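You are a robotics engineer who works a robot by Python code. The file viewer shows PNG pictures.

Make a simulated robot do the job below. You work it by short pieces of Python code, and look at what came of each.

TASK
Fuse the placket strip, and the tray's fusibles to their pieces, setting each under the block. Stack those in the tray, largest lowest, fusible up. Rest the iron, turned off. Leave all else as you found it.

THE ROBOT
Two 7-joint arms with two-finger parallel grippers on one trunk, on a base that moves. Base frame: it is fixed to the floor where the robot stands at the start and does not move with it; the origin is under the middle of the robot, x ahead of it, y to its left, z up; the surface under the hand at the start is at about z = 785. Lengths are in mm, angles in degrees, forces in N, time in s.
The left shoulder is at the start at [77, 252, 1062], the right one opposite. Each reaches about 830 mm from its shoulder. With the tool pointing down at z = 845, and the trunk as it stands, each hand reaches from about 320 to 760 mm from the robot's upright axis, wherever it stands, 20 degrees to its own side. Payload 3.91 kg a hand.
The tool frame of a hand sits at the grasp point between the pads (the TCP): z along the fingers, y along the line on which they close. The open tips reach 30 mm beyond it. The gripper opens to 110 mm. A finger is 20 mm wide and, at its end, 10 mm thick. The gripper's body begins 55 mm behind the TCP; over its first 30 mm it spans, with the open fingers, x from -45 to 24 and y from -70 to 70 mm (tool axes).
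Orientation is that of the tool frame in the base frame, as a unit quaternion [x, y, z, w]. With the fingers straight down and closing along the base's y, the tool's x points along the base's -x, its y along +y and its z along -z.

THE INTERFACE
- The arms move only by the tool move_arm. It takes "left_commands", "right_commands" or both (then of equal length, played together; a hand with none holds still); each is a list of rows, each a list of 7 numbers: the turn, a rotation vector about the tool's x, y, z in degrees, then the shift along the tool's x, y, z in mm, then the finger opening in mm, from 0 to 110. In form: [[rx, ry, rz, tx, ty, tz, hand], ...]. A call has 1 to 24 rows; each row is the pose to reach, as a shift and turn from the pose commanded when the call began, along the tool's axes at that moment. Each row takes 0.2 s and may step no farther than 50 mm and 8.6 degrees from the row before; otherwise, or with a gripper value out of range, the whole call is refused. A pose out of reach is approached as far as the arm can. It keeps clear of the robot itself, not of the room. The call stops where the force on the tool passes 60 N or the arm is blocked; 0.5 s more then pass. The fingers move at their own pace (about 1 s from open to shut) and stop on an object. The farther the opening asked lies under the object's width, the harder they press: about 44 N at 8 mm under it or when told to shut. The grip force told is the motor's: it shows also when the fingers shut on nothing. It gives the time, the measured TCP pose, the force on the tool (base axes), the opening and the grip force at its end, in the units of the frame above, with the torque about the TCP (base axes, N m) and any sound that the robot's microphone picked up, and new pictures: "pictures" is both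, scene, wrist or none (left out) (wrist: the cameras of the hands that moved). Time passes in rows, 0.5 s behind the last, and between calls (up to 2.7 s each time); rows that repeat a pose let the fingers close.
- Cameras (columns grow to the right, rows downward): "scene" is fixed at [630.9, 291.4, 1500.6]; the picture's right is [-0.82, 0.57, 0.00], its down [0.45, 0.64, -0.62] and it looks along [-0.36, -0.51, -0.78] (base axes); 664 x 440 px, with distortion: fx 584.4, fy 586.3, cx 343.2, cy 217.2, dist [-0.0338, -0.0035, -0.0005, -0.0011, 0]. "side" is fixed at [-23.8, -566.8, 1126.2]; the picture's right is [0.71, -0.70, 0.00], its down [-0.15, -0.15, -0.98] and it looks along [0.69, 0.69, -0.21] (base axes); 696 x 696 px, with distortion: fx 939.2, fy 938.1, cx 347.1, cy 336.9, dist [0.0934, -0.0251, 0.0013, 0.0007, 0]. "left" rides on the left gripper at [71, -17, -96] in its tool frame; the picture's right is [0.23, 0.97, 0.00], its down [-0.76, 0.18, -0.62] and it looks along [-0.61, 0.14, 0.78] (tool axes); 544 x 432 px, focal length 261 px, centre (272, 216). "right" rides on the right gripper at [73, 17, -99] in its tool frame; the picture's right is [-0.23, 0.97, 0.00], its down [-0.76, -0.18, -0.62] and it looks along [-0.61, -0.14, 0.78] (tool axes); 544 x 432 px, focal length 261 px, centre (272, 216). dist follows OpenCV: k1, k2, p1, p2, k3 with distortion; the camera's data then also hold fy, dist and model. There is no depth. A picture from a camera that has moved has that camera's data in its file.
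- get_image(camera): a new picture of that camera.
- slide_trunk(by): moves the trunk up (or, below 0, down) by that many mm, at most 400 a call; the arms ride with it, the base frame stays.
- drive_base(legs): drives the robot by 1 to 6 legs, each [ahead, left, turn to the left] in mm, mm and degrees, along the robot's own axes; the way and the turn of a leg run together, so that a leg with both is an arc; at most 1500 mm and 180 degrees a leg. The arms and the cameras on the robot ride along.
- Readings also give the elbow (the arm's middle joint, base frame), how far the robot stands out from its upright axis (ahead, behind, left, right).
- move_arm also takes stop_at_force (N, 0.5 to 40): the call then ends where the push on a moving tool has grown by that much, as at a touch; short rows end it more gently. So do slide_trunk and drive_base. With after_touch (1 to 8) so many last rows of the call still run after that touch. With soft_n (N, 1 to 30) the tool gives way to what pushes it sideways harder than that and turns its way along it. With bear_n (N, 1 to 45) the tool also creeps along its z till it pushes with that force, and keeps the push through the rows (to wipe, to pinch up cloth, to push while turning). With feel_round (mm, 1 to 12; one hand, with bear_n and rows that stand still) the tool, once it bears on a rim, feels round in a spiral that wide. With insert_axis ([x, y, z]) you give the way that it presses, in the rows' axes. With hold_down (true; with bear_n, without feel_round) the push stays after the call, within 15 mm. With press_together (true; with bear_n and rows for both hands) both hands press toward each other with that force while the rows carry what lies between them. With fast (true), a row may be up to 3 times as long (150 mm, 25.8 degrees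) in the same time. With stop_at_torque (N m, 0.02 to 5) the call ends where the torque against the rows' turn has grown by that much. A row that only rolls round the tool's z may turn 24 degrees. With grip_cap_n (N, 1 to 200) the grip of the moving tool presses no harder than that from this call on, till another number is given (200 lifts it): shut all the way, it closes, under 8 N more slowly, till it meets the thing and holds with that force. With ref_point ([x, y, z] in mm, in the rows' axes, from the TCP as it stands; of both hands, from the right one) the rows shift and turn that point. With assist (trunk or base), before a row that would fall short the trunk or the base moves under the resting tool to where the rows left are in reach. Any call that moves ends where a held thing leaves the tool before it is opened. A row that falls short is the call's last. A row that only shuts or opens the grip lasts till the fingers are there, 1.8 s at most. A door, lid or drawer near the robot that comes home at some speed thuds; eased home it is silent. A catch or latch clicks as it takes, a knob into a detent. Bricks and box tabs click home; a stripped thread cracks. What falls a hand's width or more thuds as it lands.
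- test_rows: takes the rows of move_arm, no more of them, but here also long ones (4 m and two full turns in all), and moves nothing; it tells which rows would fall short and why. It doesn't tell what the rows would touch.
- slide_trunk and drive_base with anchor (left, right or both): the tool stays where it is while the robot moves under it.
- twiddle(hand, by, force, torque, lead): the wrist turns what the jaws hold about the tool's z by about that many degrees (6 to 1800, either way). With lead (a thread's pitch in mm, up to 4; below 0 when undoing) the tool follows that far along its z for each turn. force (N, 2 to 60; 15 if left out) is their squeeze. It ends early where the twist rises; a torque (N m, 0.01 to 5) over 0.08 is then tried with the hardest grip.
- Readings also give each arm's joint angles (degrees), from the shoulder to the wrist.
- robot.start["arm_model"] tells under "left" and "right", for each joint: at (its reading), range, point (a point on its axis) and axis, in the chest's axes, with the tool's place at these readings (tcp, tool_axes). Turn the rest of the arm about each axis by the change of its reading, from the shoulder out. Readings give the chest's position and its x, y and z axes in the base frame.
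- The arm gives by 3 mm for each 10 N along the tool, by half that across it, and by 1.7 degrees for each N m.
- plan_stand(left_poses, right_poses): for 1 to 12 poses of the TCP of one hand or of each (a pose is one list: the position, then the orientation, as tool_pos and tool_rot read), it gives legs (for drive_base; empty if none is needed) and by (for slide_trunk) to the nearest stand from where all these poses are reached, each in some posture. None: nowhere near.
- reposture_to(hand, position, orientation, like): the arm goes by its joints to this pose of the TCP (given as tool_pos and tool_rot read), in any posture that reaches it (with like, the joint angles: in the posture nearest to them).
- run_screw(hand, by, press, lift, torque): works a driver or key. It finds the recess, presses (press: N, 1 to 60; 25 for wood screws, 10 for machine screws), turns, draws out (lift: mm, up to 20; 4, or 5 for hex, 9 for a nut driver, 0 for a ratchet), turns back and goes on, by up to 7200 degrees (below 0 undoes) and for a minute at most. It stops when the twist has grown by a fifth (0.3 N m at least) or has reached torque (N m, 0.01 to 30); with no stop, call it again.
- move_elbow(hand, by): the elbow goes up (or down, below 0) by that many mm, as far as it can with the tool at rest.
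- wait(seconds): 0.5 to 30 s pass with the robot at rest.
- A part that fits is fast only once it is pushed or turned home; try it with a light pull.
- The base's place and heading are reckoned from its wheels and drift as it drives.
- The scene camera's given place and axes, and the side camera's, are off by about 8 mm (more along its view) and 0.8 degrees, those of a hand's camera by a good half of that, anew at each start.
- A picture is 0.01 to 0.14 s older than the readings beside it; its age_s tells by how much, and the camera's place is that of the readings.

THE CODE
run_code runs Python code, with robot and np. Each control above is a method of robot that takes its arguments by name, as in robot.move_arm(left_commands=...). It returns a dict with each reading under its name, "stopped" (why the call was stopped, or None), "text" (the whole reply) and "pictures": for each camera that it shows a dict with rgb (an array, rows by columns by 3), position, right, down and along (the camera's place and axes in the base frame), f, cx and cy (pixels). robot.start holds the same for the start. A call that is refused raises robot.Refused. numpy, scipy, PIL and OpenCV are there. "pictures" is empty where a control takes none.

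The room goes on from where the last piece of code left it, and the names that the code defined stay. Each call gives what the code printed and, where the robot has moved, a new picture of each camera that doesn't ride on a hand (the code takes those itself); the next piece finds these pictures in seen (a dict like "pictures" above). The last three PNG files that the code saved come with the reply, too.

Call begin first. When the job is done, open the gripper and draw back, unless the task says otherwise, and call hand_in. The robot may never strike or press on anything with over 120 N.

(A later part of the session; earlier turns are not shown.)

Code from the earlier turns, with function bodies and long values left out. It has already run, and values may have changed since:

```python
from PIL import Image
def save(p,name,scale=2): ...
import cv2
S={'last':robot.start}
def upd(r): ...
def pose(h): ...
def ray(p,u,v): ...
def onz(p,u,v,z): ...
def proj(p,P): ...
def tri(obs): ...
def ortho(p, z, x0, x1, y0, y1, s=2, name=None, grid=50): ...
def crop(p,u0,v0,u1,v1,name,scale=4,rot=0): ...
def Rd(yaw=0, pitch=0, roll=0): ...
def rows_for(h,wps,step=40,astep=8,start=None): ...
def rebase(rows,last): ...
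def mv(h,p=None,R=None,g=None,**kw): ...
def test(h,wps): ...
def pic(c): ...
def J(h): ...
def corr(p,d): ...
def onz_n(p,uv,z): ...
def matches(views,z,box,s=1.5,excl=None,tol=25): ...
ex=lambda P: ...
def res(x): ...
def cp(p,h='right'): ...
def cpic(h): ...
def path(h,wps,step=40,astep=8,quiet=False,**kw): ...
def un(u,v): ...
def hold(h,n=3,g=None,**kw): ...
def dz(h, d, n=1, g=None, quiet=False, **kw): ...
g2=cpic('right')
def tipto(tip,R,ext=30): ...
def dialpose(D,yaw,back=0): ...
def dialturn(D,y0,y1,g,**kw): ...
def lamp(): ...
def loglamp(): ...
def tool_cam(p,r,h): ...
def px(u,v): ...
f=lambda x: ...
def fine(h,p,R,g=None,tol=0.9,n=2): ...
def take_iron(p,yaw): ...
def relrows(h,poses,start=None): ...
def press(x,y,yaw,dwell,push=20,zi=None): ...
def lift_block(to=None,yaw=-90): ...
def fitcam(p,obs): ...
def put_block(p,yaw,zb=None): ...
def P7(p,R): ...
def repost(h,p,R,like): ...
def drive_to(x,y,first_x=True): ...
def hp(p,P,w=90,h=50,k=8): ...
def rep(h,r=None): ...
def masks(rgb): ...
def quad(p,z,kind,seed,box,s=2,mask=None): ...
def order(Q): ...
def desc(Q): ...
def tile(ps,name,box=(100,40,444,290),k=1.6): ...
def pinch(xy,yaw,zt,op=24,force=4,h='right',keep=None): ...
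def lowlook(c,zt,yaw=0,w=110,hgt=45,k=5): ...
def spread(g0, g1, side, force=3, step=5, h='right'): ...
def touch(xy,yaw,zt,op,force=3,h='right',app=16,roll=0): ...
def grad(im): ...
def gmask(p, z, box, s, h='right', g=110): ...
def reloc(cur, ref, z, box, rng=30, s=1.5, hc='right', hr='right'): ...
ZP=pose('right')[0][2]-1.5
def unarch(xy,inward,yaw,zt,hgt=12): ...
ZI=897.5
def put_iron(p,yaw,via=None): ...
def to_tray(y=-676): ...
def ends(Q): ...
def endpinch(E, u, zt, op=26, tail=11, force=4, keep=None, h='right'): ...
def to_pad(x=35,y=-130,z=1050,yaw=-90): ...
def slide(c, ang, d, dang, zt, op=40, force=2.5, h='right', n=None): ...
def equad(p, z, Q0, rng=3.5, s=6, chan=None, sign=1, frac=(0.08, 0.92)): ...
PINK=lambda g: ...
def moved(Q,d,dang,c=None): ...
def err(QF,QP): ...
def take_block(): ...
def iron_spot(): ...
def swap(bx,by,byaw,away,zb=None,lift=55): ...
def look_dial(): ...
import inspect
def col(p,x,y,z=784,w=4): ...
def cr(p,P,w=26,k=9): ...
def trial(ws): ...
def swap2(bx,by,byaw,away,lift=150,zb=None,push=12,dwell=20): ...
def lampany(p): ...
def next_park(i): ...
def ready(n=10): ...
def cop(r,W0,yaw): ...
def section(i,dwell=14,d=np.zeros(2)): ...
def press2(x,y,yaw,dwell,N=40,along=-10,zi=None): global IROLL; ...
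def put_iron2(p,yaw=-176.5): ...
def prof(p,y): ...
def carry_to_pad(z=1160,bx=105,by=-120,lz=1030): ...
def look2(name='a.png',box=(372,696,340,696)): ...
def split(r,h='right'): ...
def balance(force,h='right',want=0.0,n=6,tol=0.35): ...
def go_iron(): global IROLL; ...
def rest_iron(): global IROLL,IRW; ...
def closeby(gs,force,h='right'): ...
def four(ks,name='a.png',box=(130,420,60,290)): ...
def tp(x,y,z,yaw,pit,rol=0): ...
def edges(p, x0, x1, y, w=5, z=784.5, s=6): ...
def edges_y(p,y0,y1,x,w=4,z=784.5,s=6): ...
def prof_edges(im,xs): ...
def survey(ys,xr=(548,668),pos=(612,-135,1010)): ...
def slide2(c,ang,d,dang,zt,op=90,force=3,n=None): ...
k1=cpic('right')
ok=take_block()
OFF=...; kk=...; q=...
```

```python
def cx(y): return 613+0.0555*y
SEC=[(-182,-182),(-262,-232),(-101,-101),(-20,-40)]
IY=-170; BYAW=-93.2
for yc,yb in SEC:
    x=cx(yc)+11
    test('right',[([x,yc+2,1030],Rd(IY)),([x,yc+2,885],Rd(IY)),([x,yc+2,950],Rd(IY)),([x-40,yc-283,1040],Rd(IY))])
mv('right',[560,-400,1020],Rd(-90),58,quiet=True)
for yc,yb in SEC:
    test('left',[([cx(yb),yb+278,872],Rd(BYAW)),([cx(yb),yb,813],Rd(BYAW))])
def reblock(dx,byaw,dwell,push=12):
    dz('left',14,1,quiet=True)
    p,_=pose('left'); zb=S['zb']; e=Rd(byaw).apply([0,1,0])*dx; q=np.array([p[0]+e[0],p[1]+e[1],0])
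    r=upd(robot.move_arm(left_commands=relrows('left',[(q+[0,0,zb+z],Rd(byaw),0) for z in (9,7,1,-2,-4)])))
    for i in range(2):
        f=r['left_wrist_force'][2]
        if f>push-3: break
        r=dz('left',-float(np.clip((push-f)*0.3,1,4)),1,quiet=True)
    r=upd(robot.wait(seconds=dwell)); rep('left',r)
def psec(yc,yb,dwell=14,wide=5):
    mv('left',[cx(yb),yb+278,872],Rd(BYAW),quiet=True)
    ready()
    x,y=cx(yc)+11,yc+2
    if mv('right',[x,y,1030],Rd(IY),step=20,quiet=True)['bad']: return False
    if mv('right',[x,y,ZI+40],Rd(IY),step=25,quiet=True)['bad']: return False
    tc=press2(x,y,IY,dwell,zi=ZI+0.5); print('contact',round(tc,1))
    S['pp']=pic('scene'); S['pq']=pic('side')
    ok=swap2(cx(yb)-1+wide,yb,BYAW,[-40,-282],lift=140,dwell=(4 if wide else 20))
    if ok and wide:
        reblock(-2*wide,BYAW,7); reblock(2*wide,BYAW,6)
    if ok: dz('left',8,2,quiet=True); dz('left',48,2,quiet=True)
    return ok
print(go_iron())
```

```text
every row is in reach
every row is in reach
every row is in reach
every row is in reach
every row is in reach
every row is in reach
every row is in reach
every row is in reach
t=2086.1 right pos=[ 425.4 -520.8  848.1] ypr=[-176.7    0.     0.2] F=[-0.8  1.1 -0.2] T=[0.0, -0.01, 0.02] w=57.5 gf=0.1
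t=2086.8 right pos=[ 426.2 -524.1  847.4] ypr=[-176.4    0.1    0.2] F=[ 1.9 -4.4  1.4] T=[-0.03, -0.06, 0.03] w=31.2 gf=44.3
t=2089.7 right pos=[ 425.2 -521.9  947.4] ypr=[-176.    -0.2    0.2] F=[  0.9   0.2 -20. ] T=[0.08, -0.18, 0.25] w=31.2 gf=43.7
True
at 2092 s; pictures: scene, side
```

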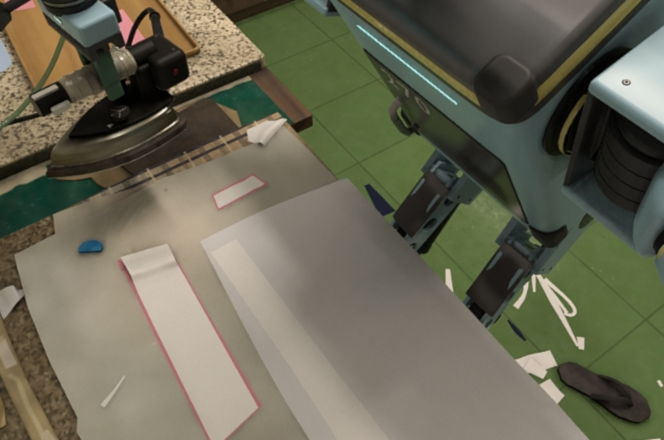

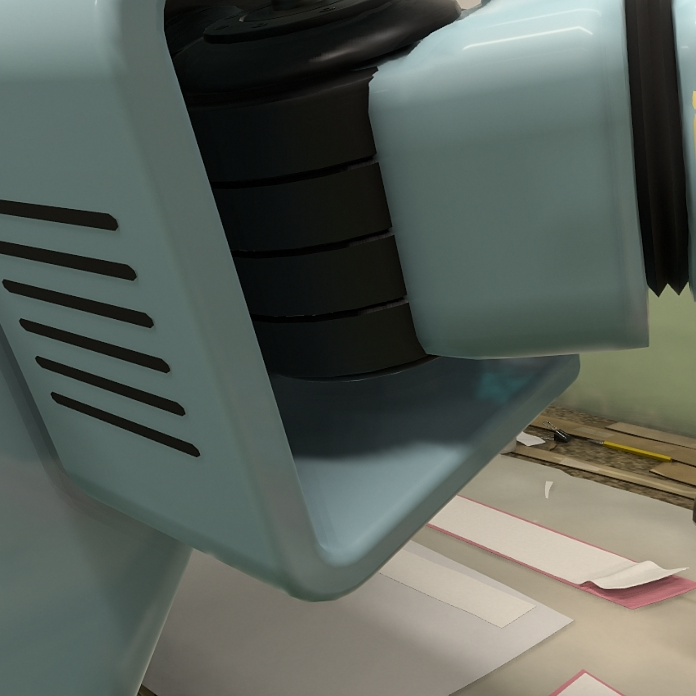

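```python
src=inspect.getsource(press2).replace("R=Rd(yaw,0,IROLL)","R=Rd(yaw,IPITCH,IROLL)").replace("zi+12","zi+HOV").replace("N*0.3),6,","N*0.33),8,").replace("tc=t0+0.9","tc=t0+1.1")
exec(src); IPITCH=0.4; HOV=12
ok=psec(-182,-160); print(ok)
mv('left',[600,60,960],Rd(BYAW),quiet=True)
sc=pic('scene'); sd=pic('side')
Image.fromarray(np.hstack([cv2.resize(S['pp']['rgb'][100:440,0:340],None,fx=2,fy=2,interpolation=cv2.INTER_CUBIC),cv2.resize(sc['rgb'][213:440,80:307],(680,680),interpolation=cv2.INTER_CUBIC)])).save('a.png')
```

```text
ready at 2094.6
  cop [-21.   4.] F [ 3.3 -1.4 31.1] T [-0.2  0.3  0. ] z 898.2
  cop [-9. 10.] F [ 0.3 -3.4 36. ] T [-0.1  0.3 -0. ] z 898.1
  cop [-10.   2.] F [ 0.9 -1.7 39.6] T [-0.2  0.3 -0. ] z 898.1
  end cop [-8.  3.] F [ 0.6 -1.6 37.6]
t=2117.5 right pos=[ 616.2 -180.1  898.1] ypr=[-169.9    0.4   -0.6] F=[ 0.  -0.7 17.3] T=[-0.13, 0.21, -0.07] w=31.2 gf=43.7
contact 2103.7
iron off at 2117.9
t=2121.3 left pos=[ 610.8 -160.1  817.7] ypr=[-93.1   0.1  -0.1] F=[ 0.1  1.1 15.1] T=[0.11, 0.11, -0.01] w=65.8 gf=44.4
t=2125.3 left pos=[ 610.7 -160.1  817.8] ypr=[-93.1   0.1  -0.1] F=[ 0.7  1.5 15.3] T=[0.12, 0.1, 0.01] w=65.8 gf=43.3
t=2135.2 left pos=[ 599.3 -161.   818.1] ypr=[-93.1  -0.    0. ] F=[-0.3  2.8 10.9] T=[-0.17, 0.12, -0.04] w=65.8 gf=43.7
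t=2143.6 left pos=[ 608.8 -160.9  818.8] ypr=[-93.1  -0.    0. ] F=[-0.2  2.2 11. ] T=[0.14, 0.16, 0.03] w=65.8 gf=43.1
True
at 2147 s; pictures: scene, side, a.png
```

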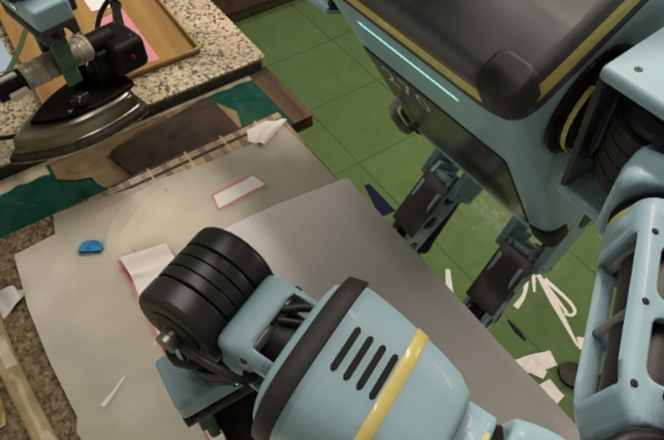

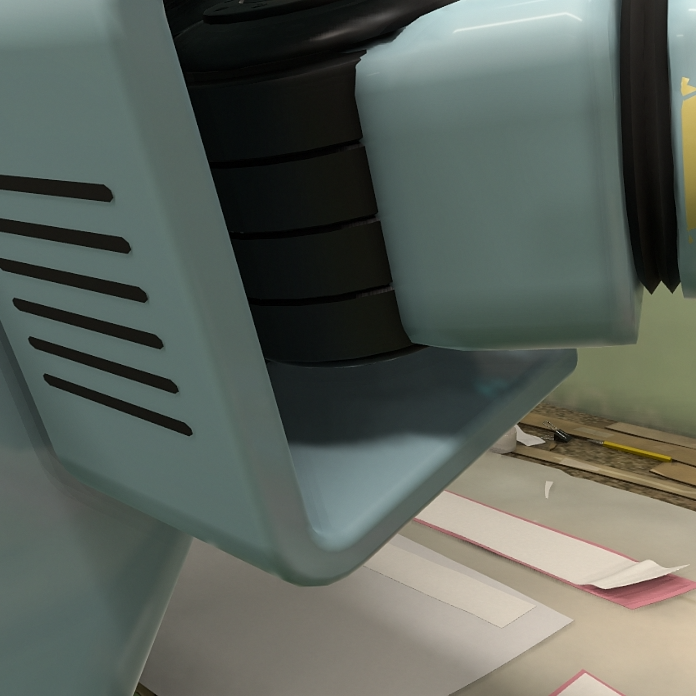

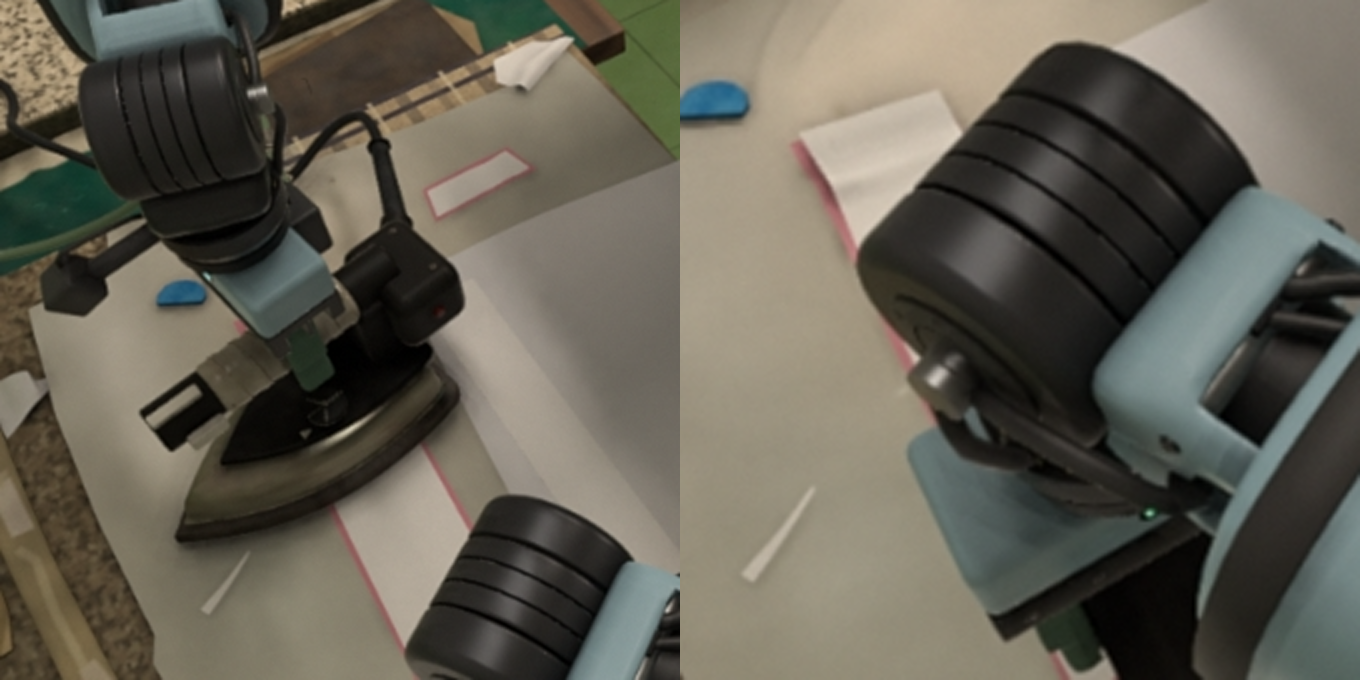

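```python
HOV=20
ok=psec(-262,-232); print(ok); HOV=12
mv('left',[590,170,880],Rd(BYAW),quiet=True)
sc=pic('scene'); sd=pic('side')
Image.fromarray(np.hstack([cv2.resize(sd['rgb'][470:640,440:696],None,fx=4,fy=4,interpolation=cv2.INTER_CUBIC),cv2.resize(sc['rgb'][213:440,80:307],(680,680),interpolation=cv2.INTER_CUBIC)])).save('a.png')
```

```text
ready at 2148.1
  cop [-11.   9.] F [ 0.3 -2.9 31.2] T [-0.1  0.3  0.1] z 897.6
  cop [-4.  2.] F [-2.  -1.1 37.7] T [-0.1  0.4  0.1] z 897.5
  end cop [-2.  4.] F [-1.2 -1.2 35.9]
t=2170.7 right pos=[ 608.7 -260.9  897.5] ypr=[-169.8    0.4   -0.4] F=[-1.1 -0.5 15.6] T=[0.04, 0.14, -0.04] w=31.2 gf=44.2
contact 2157.0
iron off at 2171.1
t=2173.8 left pos=[ 605.7 -232.3  817.6] ypr=[-93.   -0.1  -0.1] F=[ 0.7  2.2 14.8] T=[0.04, 0.08, 0.04] w=65.8 gf=43.8
t=2177.9 left pos=[ 605.6 -232.4  817.6] ypr=[-93.   -0.1  -0.1] F=[ 1.2  0.9 13.5] T=[0.02, 0.07, -0.01] w=65.8 gf=43.6
t=2187.1 left pos=[ 597.  -231.4  818.2] ypr=[-93.1  -0.1  -0.1] F=[-0.3  2.3 11.5] T=[0.03, 0.03, -0.03] w=65.8 gf=43.7
t=2195.4 left pos=[ 605.7 -232.2  818. ] ypr=[-93.6  -0.    0. ] F=[ 0.3 -1.9 10.6] T=[0.15, 0.14, 0.0] w=65.8 gf=43.8
True
at 2200 s; pictures: scene, side, a.png
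```

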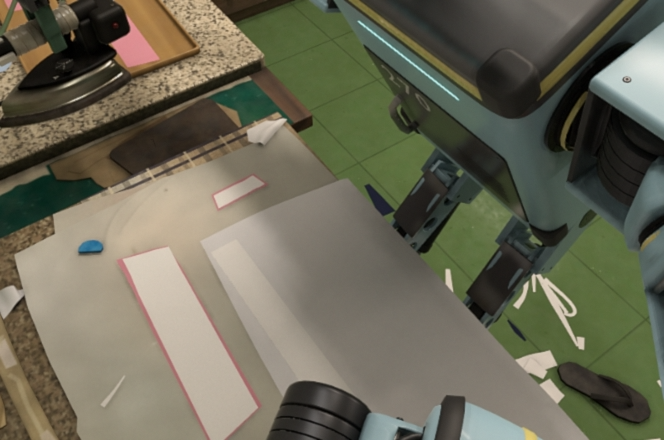

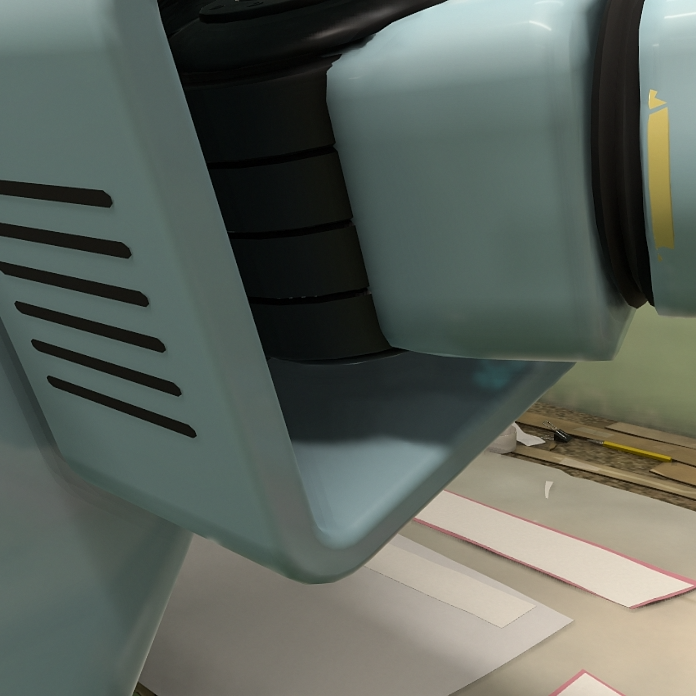

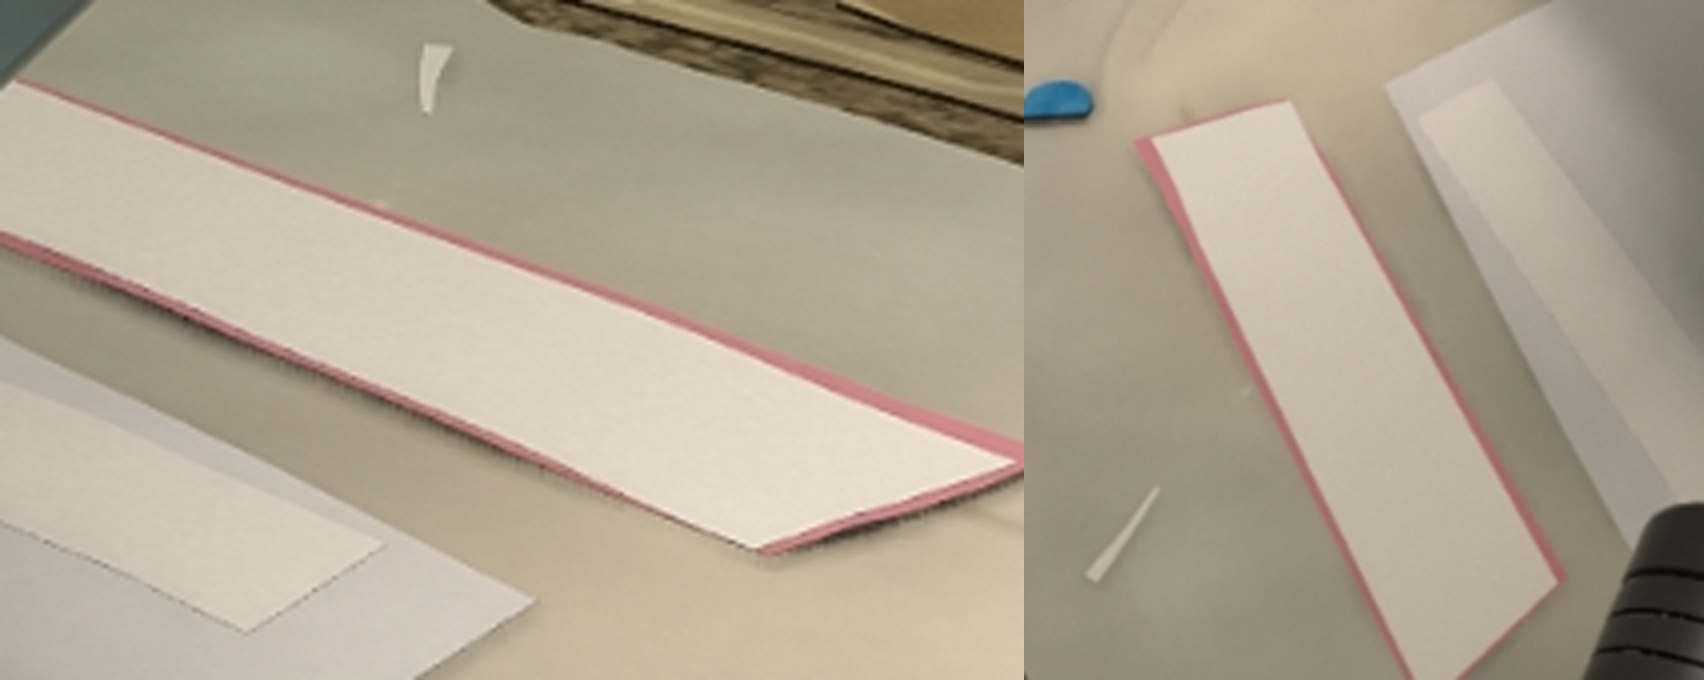

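```python
ok=psec(-101,-101); print(ok); pa=S['pp']
if ok: ok=psec(-20,-40); print(ok)
mv('left',[560,220,890],Rd(BYAW),quiet=True)
Image.fromarray(np.hstack([pa['rgb'],S['pp']['rgb']])).save('b.png')
IROLL=-0.6; rest_iron()
```

```text
ready at 2200.2
  cop [-15.  -6.] F [ 0.6 -0.1 33.3] T [-0.3  0.4 -0.1] z 897.5
  cop [-8.  2.] F [-0.9 -1.3 37.3] T [-0.1  0.4 -0.1] z 897.5
  end cop [-6.  3.] F [-0.9 -1.2 36.2]
t=2223.5 right pos=[618.9 -99.6 897.5] ypr=[-170.4    0.4    0.1] F=[-0.8 -1.5 14.6] T=[-0.12, 0.14, 0.01] w=31.2 gf=44.3
contact 2209.8
iron off at 2223.9
t=2227.2 left pos=[ 613.4 -101.9  817.4] ypr=[-93.2  -0.1  -0.1] F=[-1.7  2.5 11.7] T=[0.15, 0.09, -0.04] w=65.8 gf=44.3
t=2231.2 left pos=[ 613.4 -101.9  817.4] ypr=[-93.1  -0.1  -0.1] F=[-2.2  1.9 13.3] T=[0.08, 0.12, 0.02] w=65.8 gf=44.3
t=2240.4 left pos=[ 603.5 -100.9  818.3] ypr=[-93.2  -0.    0. ] F=[-0.6  0.6  7. ] T=[0.1, 0.02, 0.06] w=65.9 gf=43.8
t=2248.3 left pos=[ 612.8 -101.7  818.8] ypr=[-93.6  -0.    0.2] F=[-0.1  2.  10.6] T=[0.01, 0.26, -0.04] w=65.9 gf=43.7
True
ready at 2252.0
  cop [-22.  -6.] F [ 3.3 -0.6 29.2] T [-0.4  0.2  0.1] z 898.1
  cop [-13.   4.] F [ 1.3 -1.6 36.4] T [-0.1  0.4 -0.1] z 898.1
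  end cop [-8.  7.] F [-0.1 -2.6 35.4]
t=2276.1 right pos=[623.6 -18.2 898.1] ypr=[-169.9    0.6    0.1] F=[-0.3 -1.4 14.5] T=[-0.16, 0.14, 0.1] w=31.2 gf=44.3
contact 2262.4
iron off at 2276.5
t=2279.9 left pos=[616.7 -39.8 818.4] ypr=[-93.2  -0.    0. ] F=[-0.6  2.   8.7] T=[0.02, 0.08, -0.02] w=65.9 gf=44.3
t=2284.2 left pos=[616.8 -39.6 818.4] ypr=[-93.3  -0.    0. ] F=[-0.3  1.9 10.5] T=[-0.01, 0.11, 0.01] w=65.9 gf=43.3
t=2294.0 left pos=[606.7 -39.8 818.1] ypr=[-93.2   0.1   0.1] F=[-1.1  0.2 11.2] T=[0.01, 0.05, 0.0] w=65.9 gf=43.8
t=2302.8 left pos=[616.9 -40.1 816.6] ypr=[-93.3  -0.    0. ] F=[-1.3  2.9 13.1] T=[0.01, 0.13, 0.0] w=65.9 gf=44.0
True
t=2317.0 right pos=[ 423.6 -524.3  849.6] ypr=[-176.4   -0.    -0.6] F=[ 3.9  3.  -2.5] T=[-0.34, 0.22, 0.06] w=31.4 gf=43.7
t=2319.3 right pos=[ 425.  -524.6  848.4] ypr=[-176.4   -0.1   -0.9] F=[-0.1 -0.2 -1.1] T=[0.0, 0.02, -0.01] w=58.2 gf=0.0
[ 418.9 -521.6]
at 2321 s; pictures: scene, side, b.png
```

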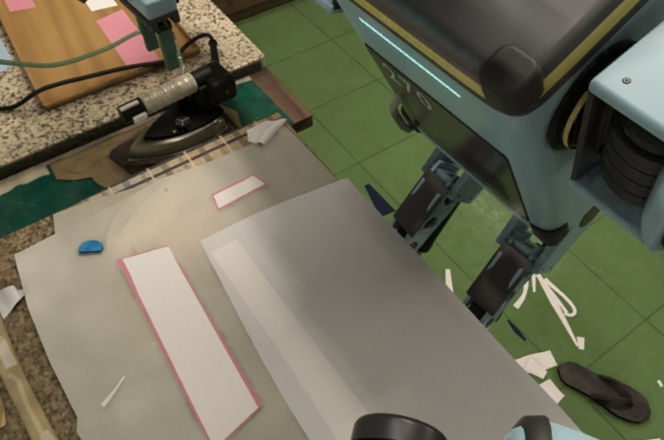

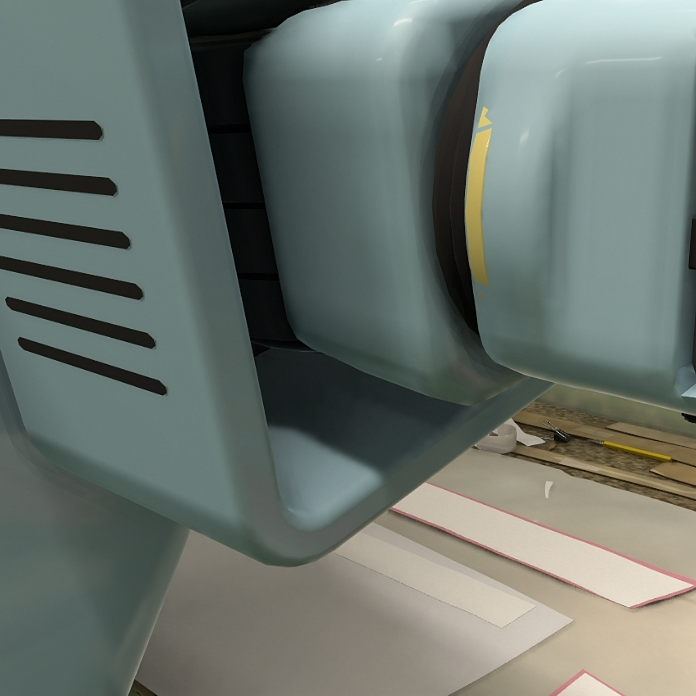

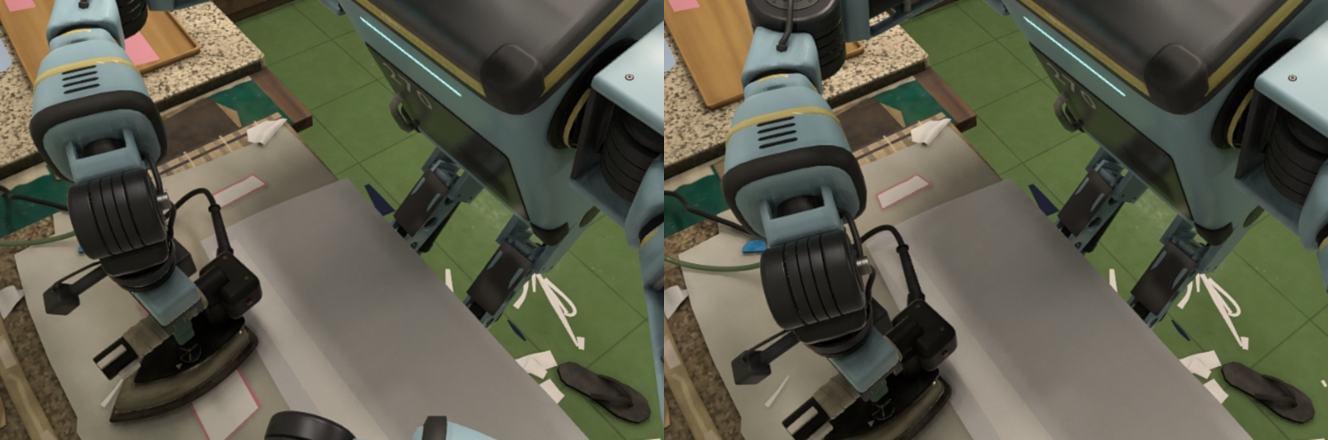

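```python
mv('right',[520,-380,1000],Rd(-130),60,quiet=True); mv('right',[580,-250,1010],Rd(-60),110,quiet=True)
kk=survey([0,-60,-120,-180,-225,-265]); print(edges_y(kk,-30,45,615),edges_y(kk,-330,-250,600))
mv('right',[590,-260,880],Rd(0),110,quiet=True); k1=cpic('right'); mv('right',[600,-20,880],Rd(0),110,quiet=True); k0=cpic('right')
Image.fromarray(np.hstack([ortho(k0,784.5,555,665,-60,40,s=6,grid=0),ortho(k1,784.5,545,655,-315,-215,s=6,grid=0)])).save('b.png')
mv('right',[690,-250,1040],Rd(0),110,quiet=True); save(cpic('right'),'c.png',1.5)
mv('right',[600,-300,1030],Rd(-30),60,quiet=True)
drive_to(30,-105)
mv('left',[420,60,900],Rd(-100),quiet=True); mv('left',[362,-10,880],Rd(-106),quiet=True)
put_block(np.array([357,-7.5])+OFF,-106,zb=S['zb']+0.3)
mv('left',[420,150,1010],Rd(-60),100,quiet=True)
```

```text
0 [648.5 645.7 578.7 573.5] margins 2.8 5.2 white mid 612.2
-60 [646.  642.3 575.3 570.8] margins 3.7 4.5 white mid 608.8
-120 [643.3 638.8 571.8 568. ] margins 4.5 3.8 white mid 605.3
-180 [640.3 635.5 568.3 565.7] margins 4.8 2.6 white mid 601.9
-225 [637.8 633.  566.  563. ] margins 4.8 3.0 white mid 599.5
-265 [635.7 628.8   nan   nan] margins 6.9 nan white mid nan
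[19.5 17.7  nan  nan] [nan nan nan nan]
base [35.0, -105.7, 0.1] None
t=2342.4 left pos=[361.6 -11.2 816.2] ypr=[-106.5    0.1    0.1] F=[-0.5  1.5  2.9] T=[-0.12, 0.12, 0.03] w=65.9 gf=43.8
t=2343.4 left pos=[361.5 -11.  816.3] ypr=[-106.4   -0.     0. ] F=[-0.3 -0.3  0.8] T=[0.01, 0.02, -0.05] w=91.3 gf=0.1
at 2346 s; pictures: scene, side, a.png, b.png, c.png
```

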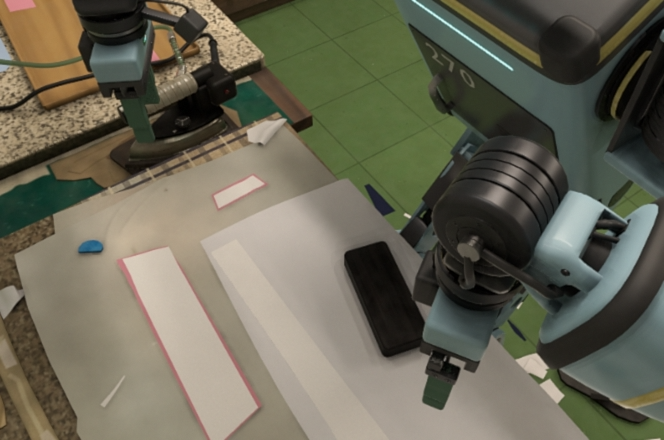

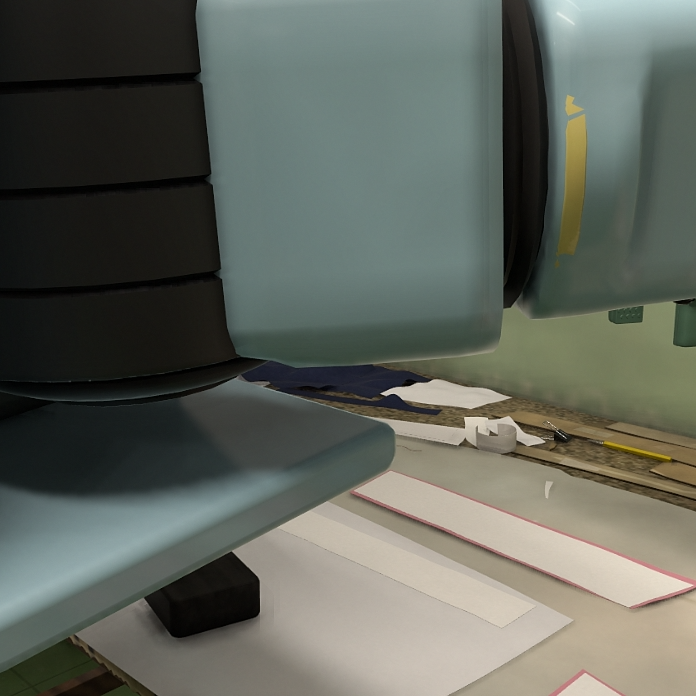

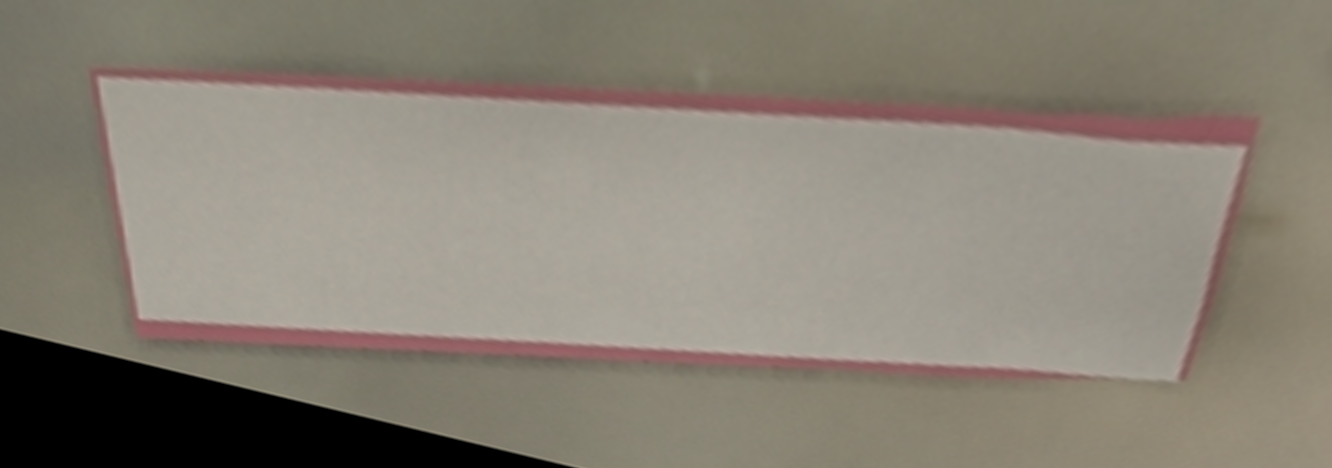

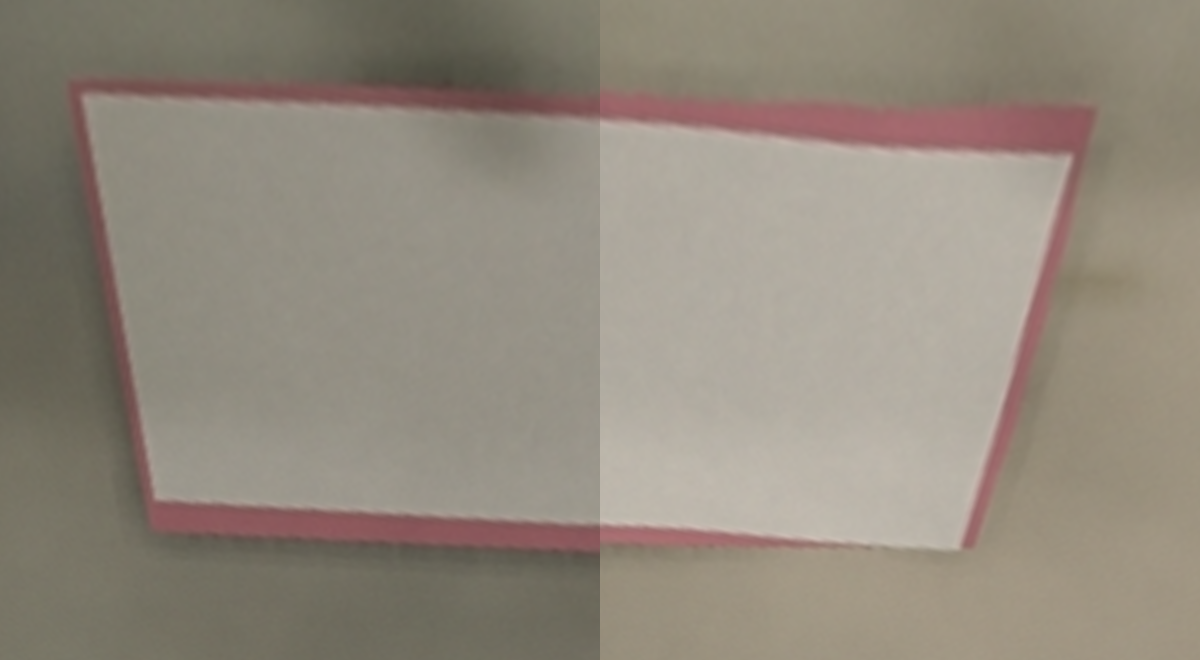

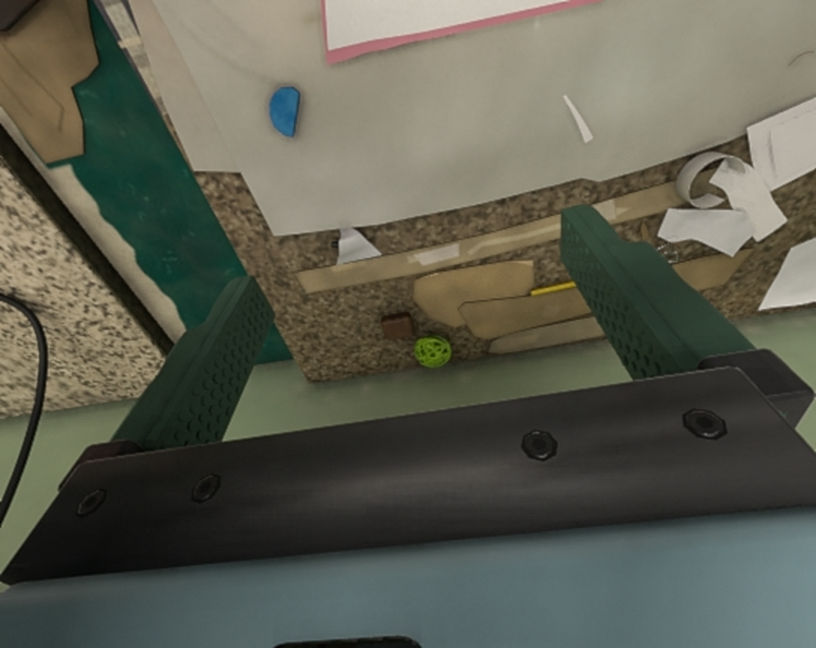

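```python
drive_to(-70,-130)
mv('right',[330,-310,960],Rd(-30),110,quiet=True); mv('right',[290,-320,930],Rd(0),110); k=cpic('right')
mv('right',[380,-330,960],Rd(-150),110,quiet=True); k2=cpic('right')
Image.fromarray(np.hstack([ortho(q,783,230,480,-450,-200,s=3,grid=20) for q in (k,k2)])).save('a.png')
mv('right',[330,-420,1000],Rd(-150,35),110); k3=cpic('right'); J('right')
Image.fromarray(np.hstack([k['rgb'],k3['rgb']])).resize((1632,648),Image.LANCZOS).save('b.png')
for rl in (45,55,65):
    print(rl,robot.plan_stand(right_poses=[P7([250,-310,800],Rd(-90,0,rl)),P7([215,-310,830],Rd(-90,0,rl)),P7([330,-310,900],Rd(-90,0,20))])['text'])
```

```text
base [-67.8, -132.0, 0.1] None
t=2350.7 right pos=[ 291.6 -320.5  930.4] ypr=[ 0.5 -0.1  0. ] F=[-0.8 -0.5  0.4] T=[0.05, 0.0, -0.01] w=110.0 gf=0.1
t=2356.6 right pos=[ 329.  -420.2 1000.2] ypr=[-150.1   35.    -0.1] F=[-0.9  0.1 -0.5] T=[0.05, 0.01, 0.0] w=110.0 gf=0.0
right [134.5, 48.1, -103.2, 107.7, -62.7, 116.3, 31.7] elbow [237.2, -609.9, 1172.8] chest [-19.3, -129.6, 1124.3] base [-67.8, -132.1, 0.2]
45 legs: []
by: 100.0
55 legs: [[-75.0, -75.0, 0.0]]
by: 0.0
65 legs: [[0.0, 75.0, 0.0]]
by: 100.0
at 2357 s; pictures: scene, side, a.png, b.png
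```

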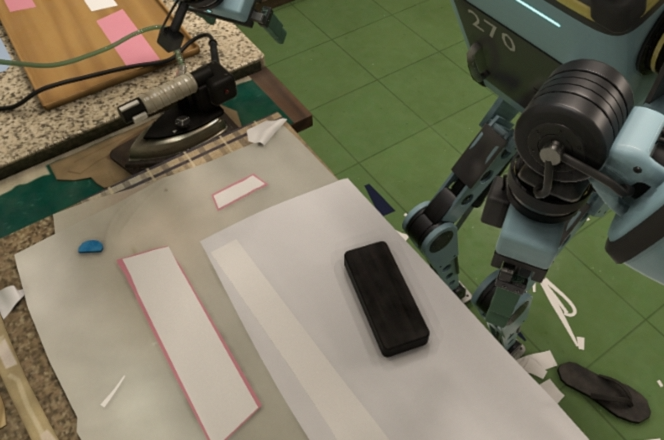

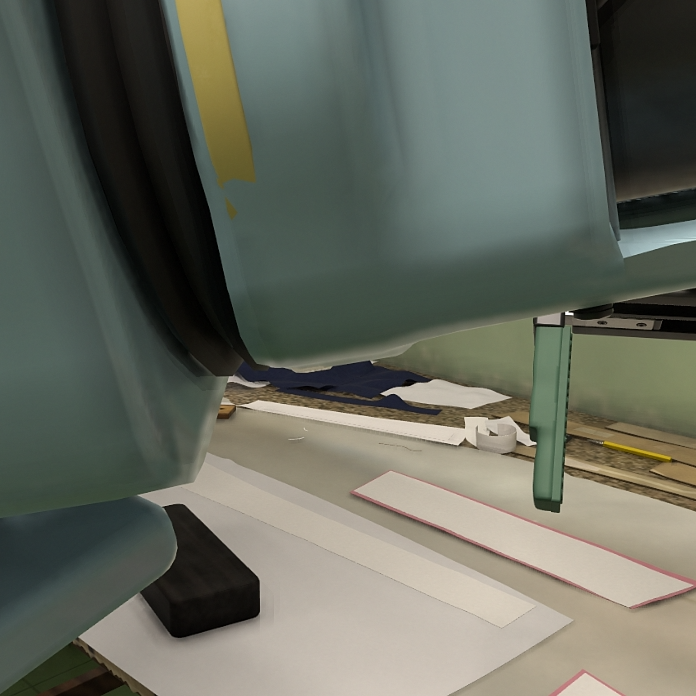

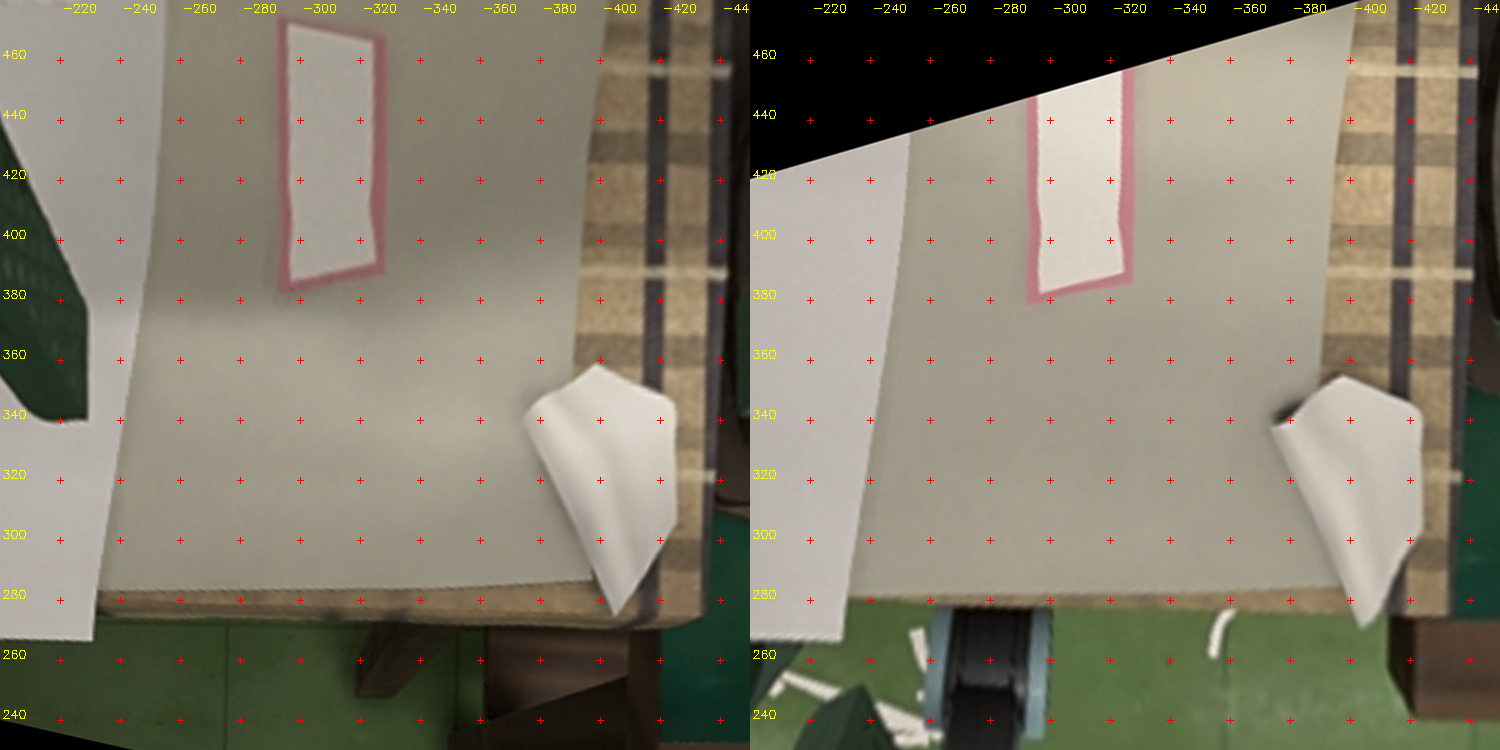

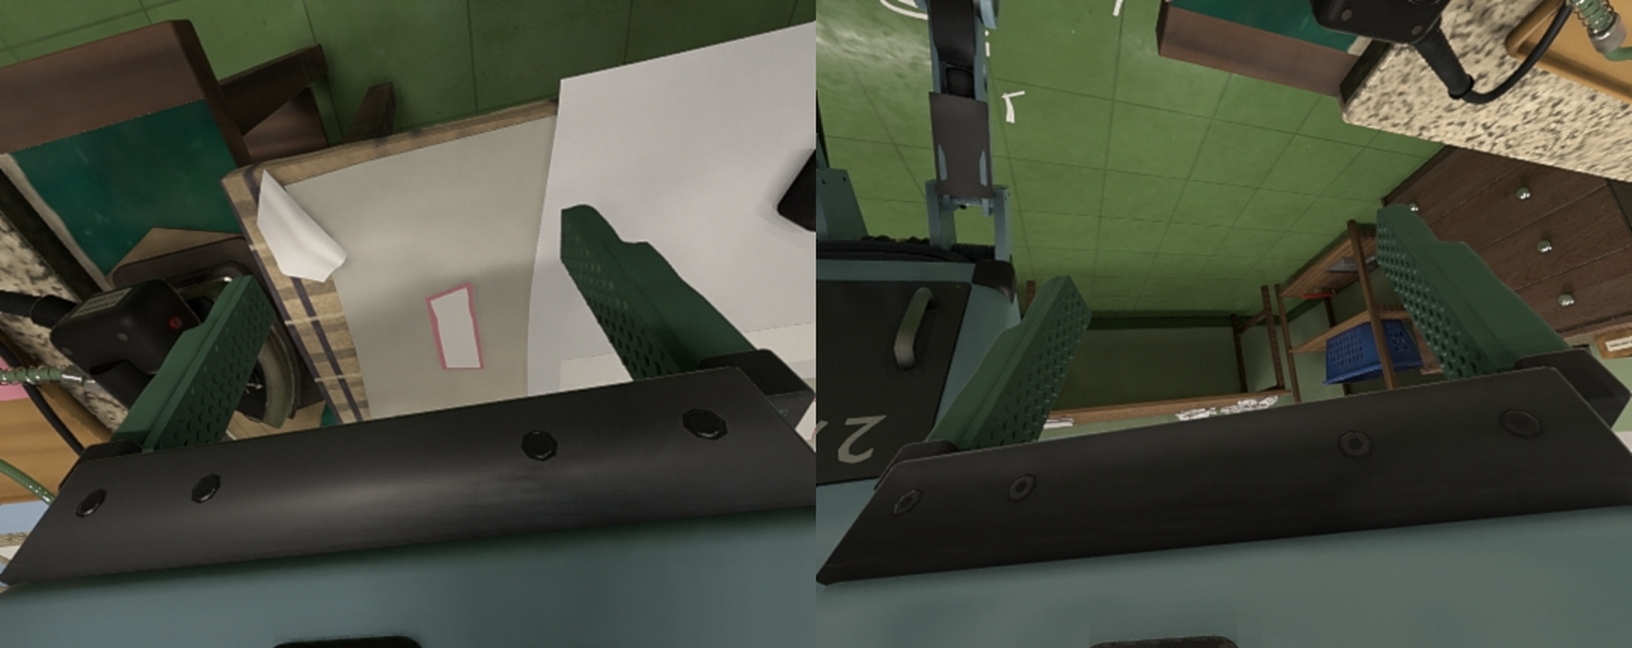

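```python
mv('right',[400,-320,950],Rd(-90),40,quiet=True); J('right')
def tipp(t,R): return (np.array(t,float)-R.apply([0,0,30]),R)
for dx,dy in ((80,0),(130,0),(180,0),(230,0),(130,80),(180,80),(180,-80)):
    for rl in (60,70):
        o=np.array([dx,dy,0]); R=Rd(-90,0,rl)
        rows,_=rows_for('right',[tipp(o+[280,-310,900],Rd(-90)),tipp(o+[240,-310,830],R),tipp(o+[235,-310,785],R),tipp(o+[275,-310,785],R),tipp(o+[300,-310,900],Rd(-90,0,30)),tipp(o+[330,-310,1110],Rd(-90))],step=4000,astep=170)
        print(dx,dy,rl,robot.test_rows(right_commands=rows)['text'][:150])
```

```text
right [133.3, 43.5, -103.5, 112.6, -81.6, 83.2, -22.6] elbow [254.7, -589.0, 1176.0] chest [-19.5, -129.5, 1124.6] base [-67.8, -132.1, 0.2]
80 0 60 right hand would fall short: row 2, 3, 4, 5 (row 2: joint 4 at its end (1 is at the shoulder); short by 56.0 mm and 31.0 degrees; another posture of t
80 0 70 right hand would fall short: row 2, 3, 4, 5 (row 2: joint 4 at its end (1 is at the shoulder); short by 65.0 mm and 40.0 degrees; another posture of t
130 0 60 right hand would fall short: row 2, 3, 4, 5 (row 2: joint 3, 4, 5 at its end (1 is at the shoulder); short by 16.0 mm and 9.0 degrees; another posture
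130 0 70 right hand would fall short: row 2, 3, 4, 5 (row 2: joint 3, 4, 5 at its end (1 is at the shoulder); short by 29.0 mm and 18.0 degrees; another postur
180 0 60 right hand would fall short: row 2, 3, 4 (row 2: joint 3, 5 at its end (1 is at the shoulder); short by 13.0 mm and 7.0 degrees; another posture of th
180 0 70 right hand would fall short: row 2, 3, 4, 5 (row 2: joint 3, 5 at its end (1 is at the shoulder); short by 26.0 mm and 16.0 degrees; another posture o
230 0 60 right hand would fall short: row 2, 3, 4 (row 2: joint 3, 5 at its end (1 is at the shoulder); short by 10.0 mm and 6.0 degrees; another posture of th
230 0 70 right hand would fall short: row 2, 3, 4, 5 (row 2: joint 3, 5 at its end (1 is at the shoulder); short by 24.0 mm and 15.0 degrees; another posture o
130 80 60 every row is in reach
130 80 70 right hand would fall short: row 3, 4 (row 3: joint 3, 5 at its end (1 is at the shoulder); short by 35.0 mm and 0.0 degrees; another posture of the a
180 80 60 every row is in reach
180 80 70 right hand would fall short: row 3, 4 (row 3: joint 3, 5 at its end (1 is at the shoulder); short by 46.0 mm and 1.0 degrees; another posture of the a
180 -80 60 right hand would fall short: row 2, 3, 4, 5 (row 2: joint 5 at its end (1 is at the shoulder); short by 21.0 mm and 12.0 degrees; another posture of t
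180 -80 70 right hand would fall short: row 2, 3, 4, 5 (row 2: joint 5 at its end (1 is at the shoulder); short by 33.0 mm and 21.0 degrees; another posture of t
at 2359 s; pictures: scene, side
```

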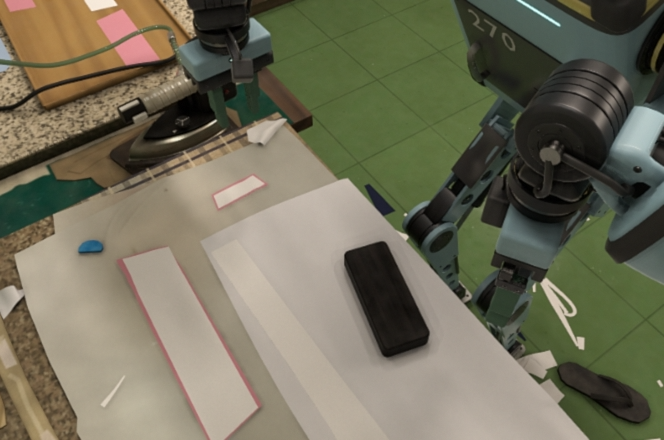

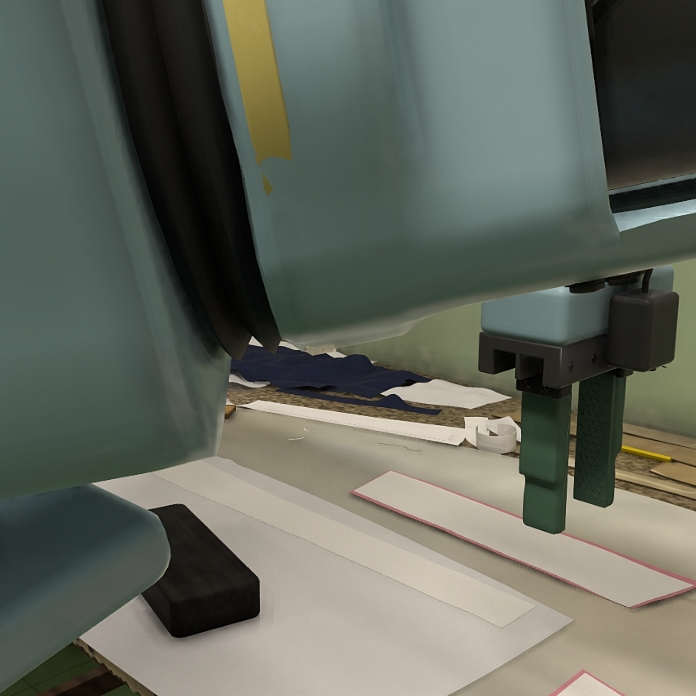

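```python
mv('right',[400,-300,1000],Rd(-90),40,quiet=True)
drive_to(-215,-240)
mv('right',[360,-300,940],Rd(-90),110,quiet=True); k=cpic('right'); J('right')
ortho(k,783.5,240,490,-400,-220,s=3.5,grid=20,name='a.png')
try:
    Qw=quad(k,784.5,'white',(425,-310),(370,490,-345,-270),s=4); print(Qw,desc(Qw))
except Exception as e: print(e)
```

```text
base [-218.7, -237.0, -0.1] None
right [126.7, 15.6, -100.1, 75.8, -80.4, 84.3, -30.8] elbow [181.6, -549.4, 1153.1] chest [-166.6, -235.4, 1123.9] base [-218.7, -237.2, -0.1]
[[ 469.3 -295.1]
 [ 384.8 -296.4]
 [ 390.7 -321.3]
 [ 463.2 -322.5]] {'c': array([ 427. , -308.8], dtype=float32), 'ang': -179.97, 'L': 84.5, 'l': 72.5, 'W': 26.1}
at 2364 s; pictures: scene, side, a.png
```

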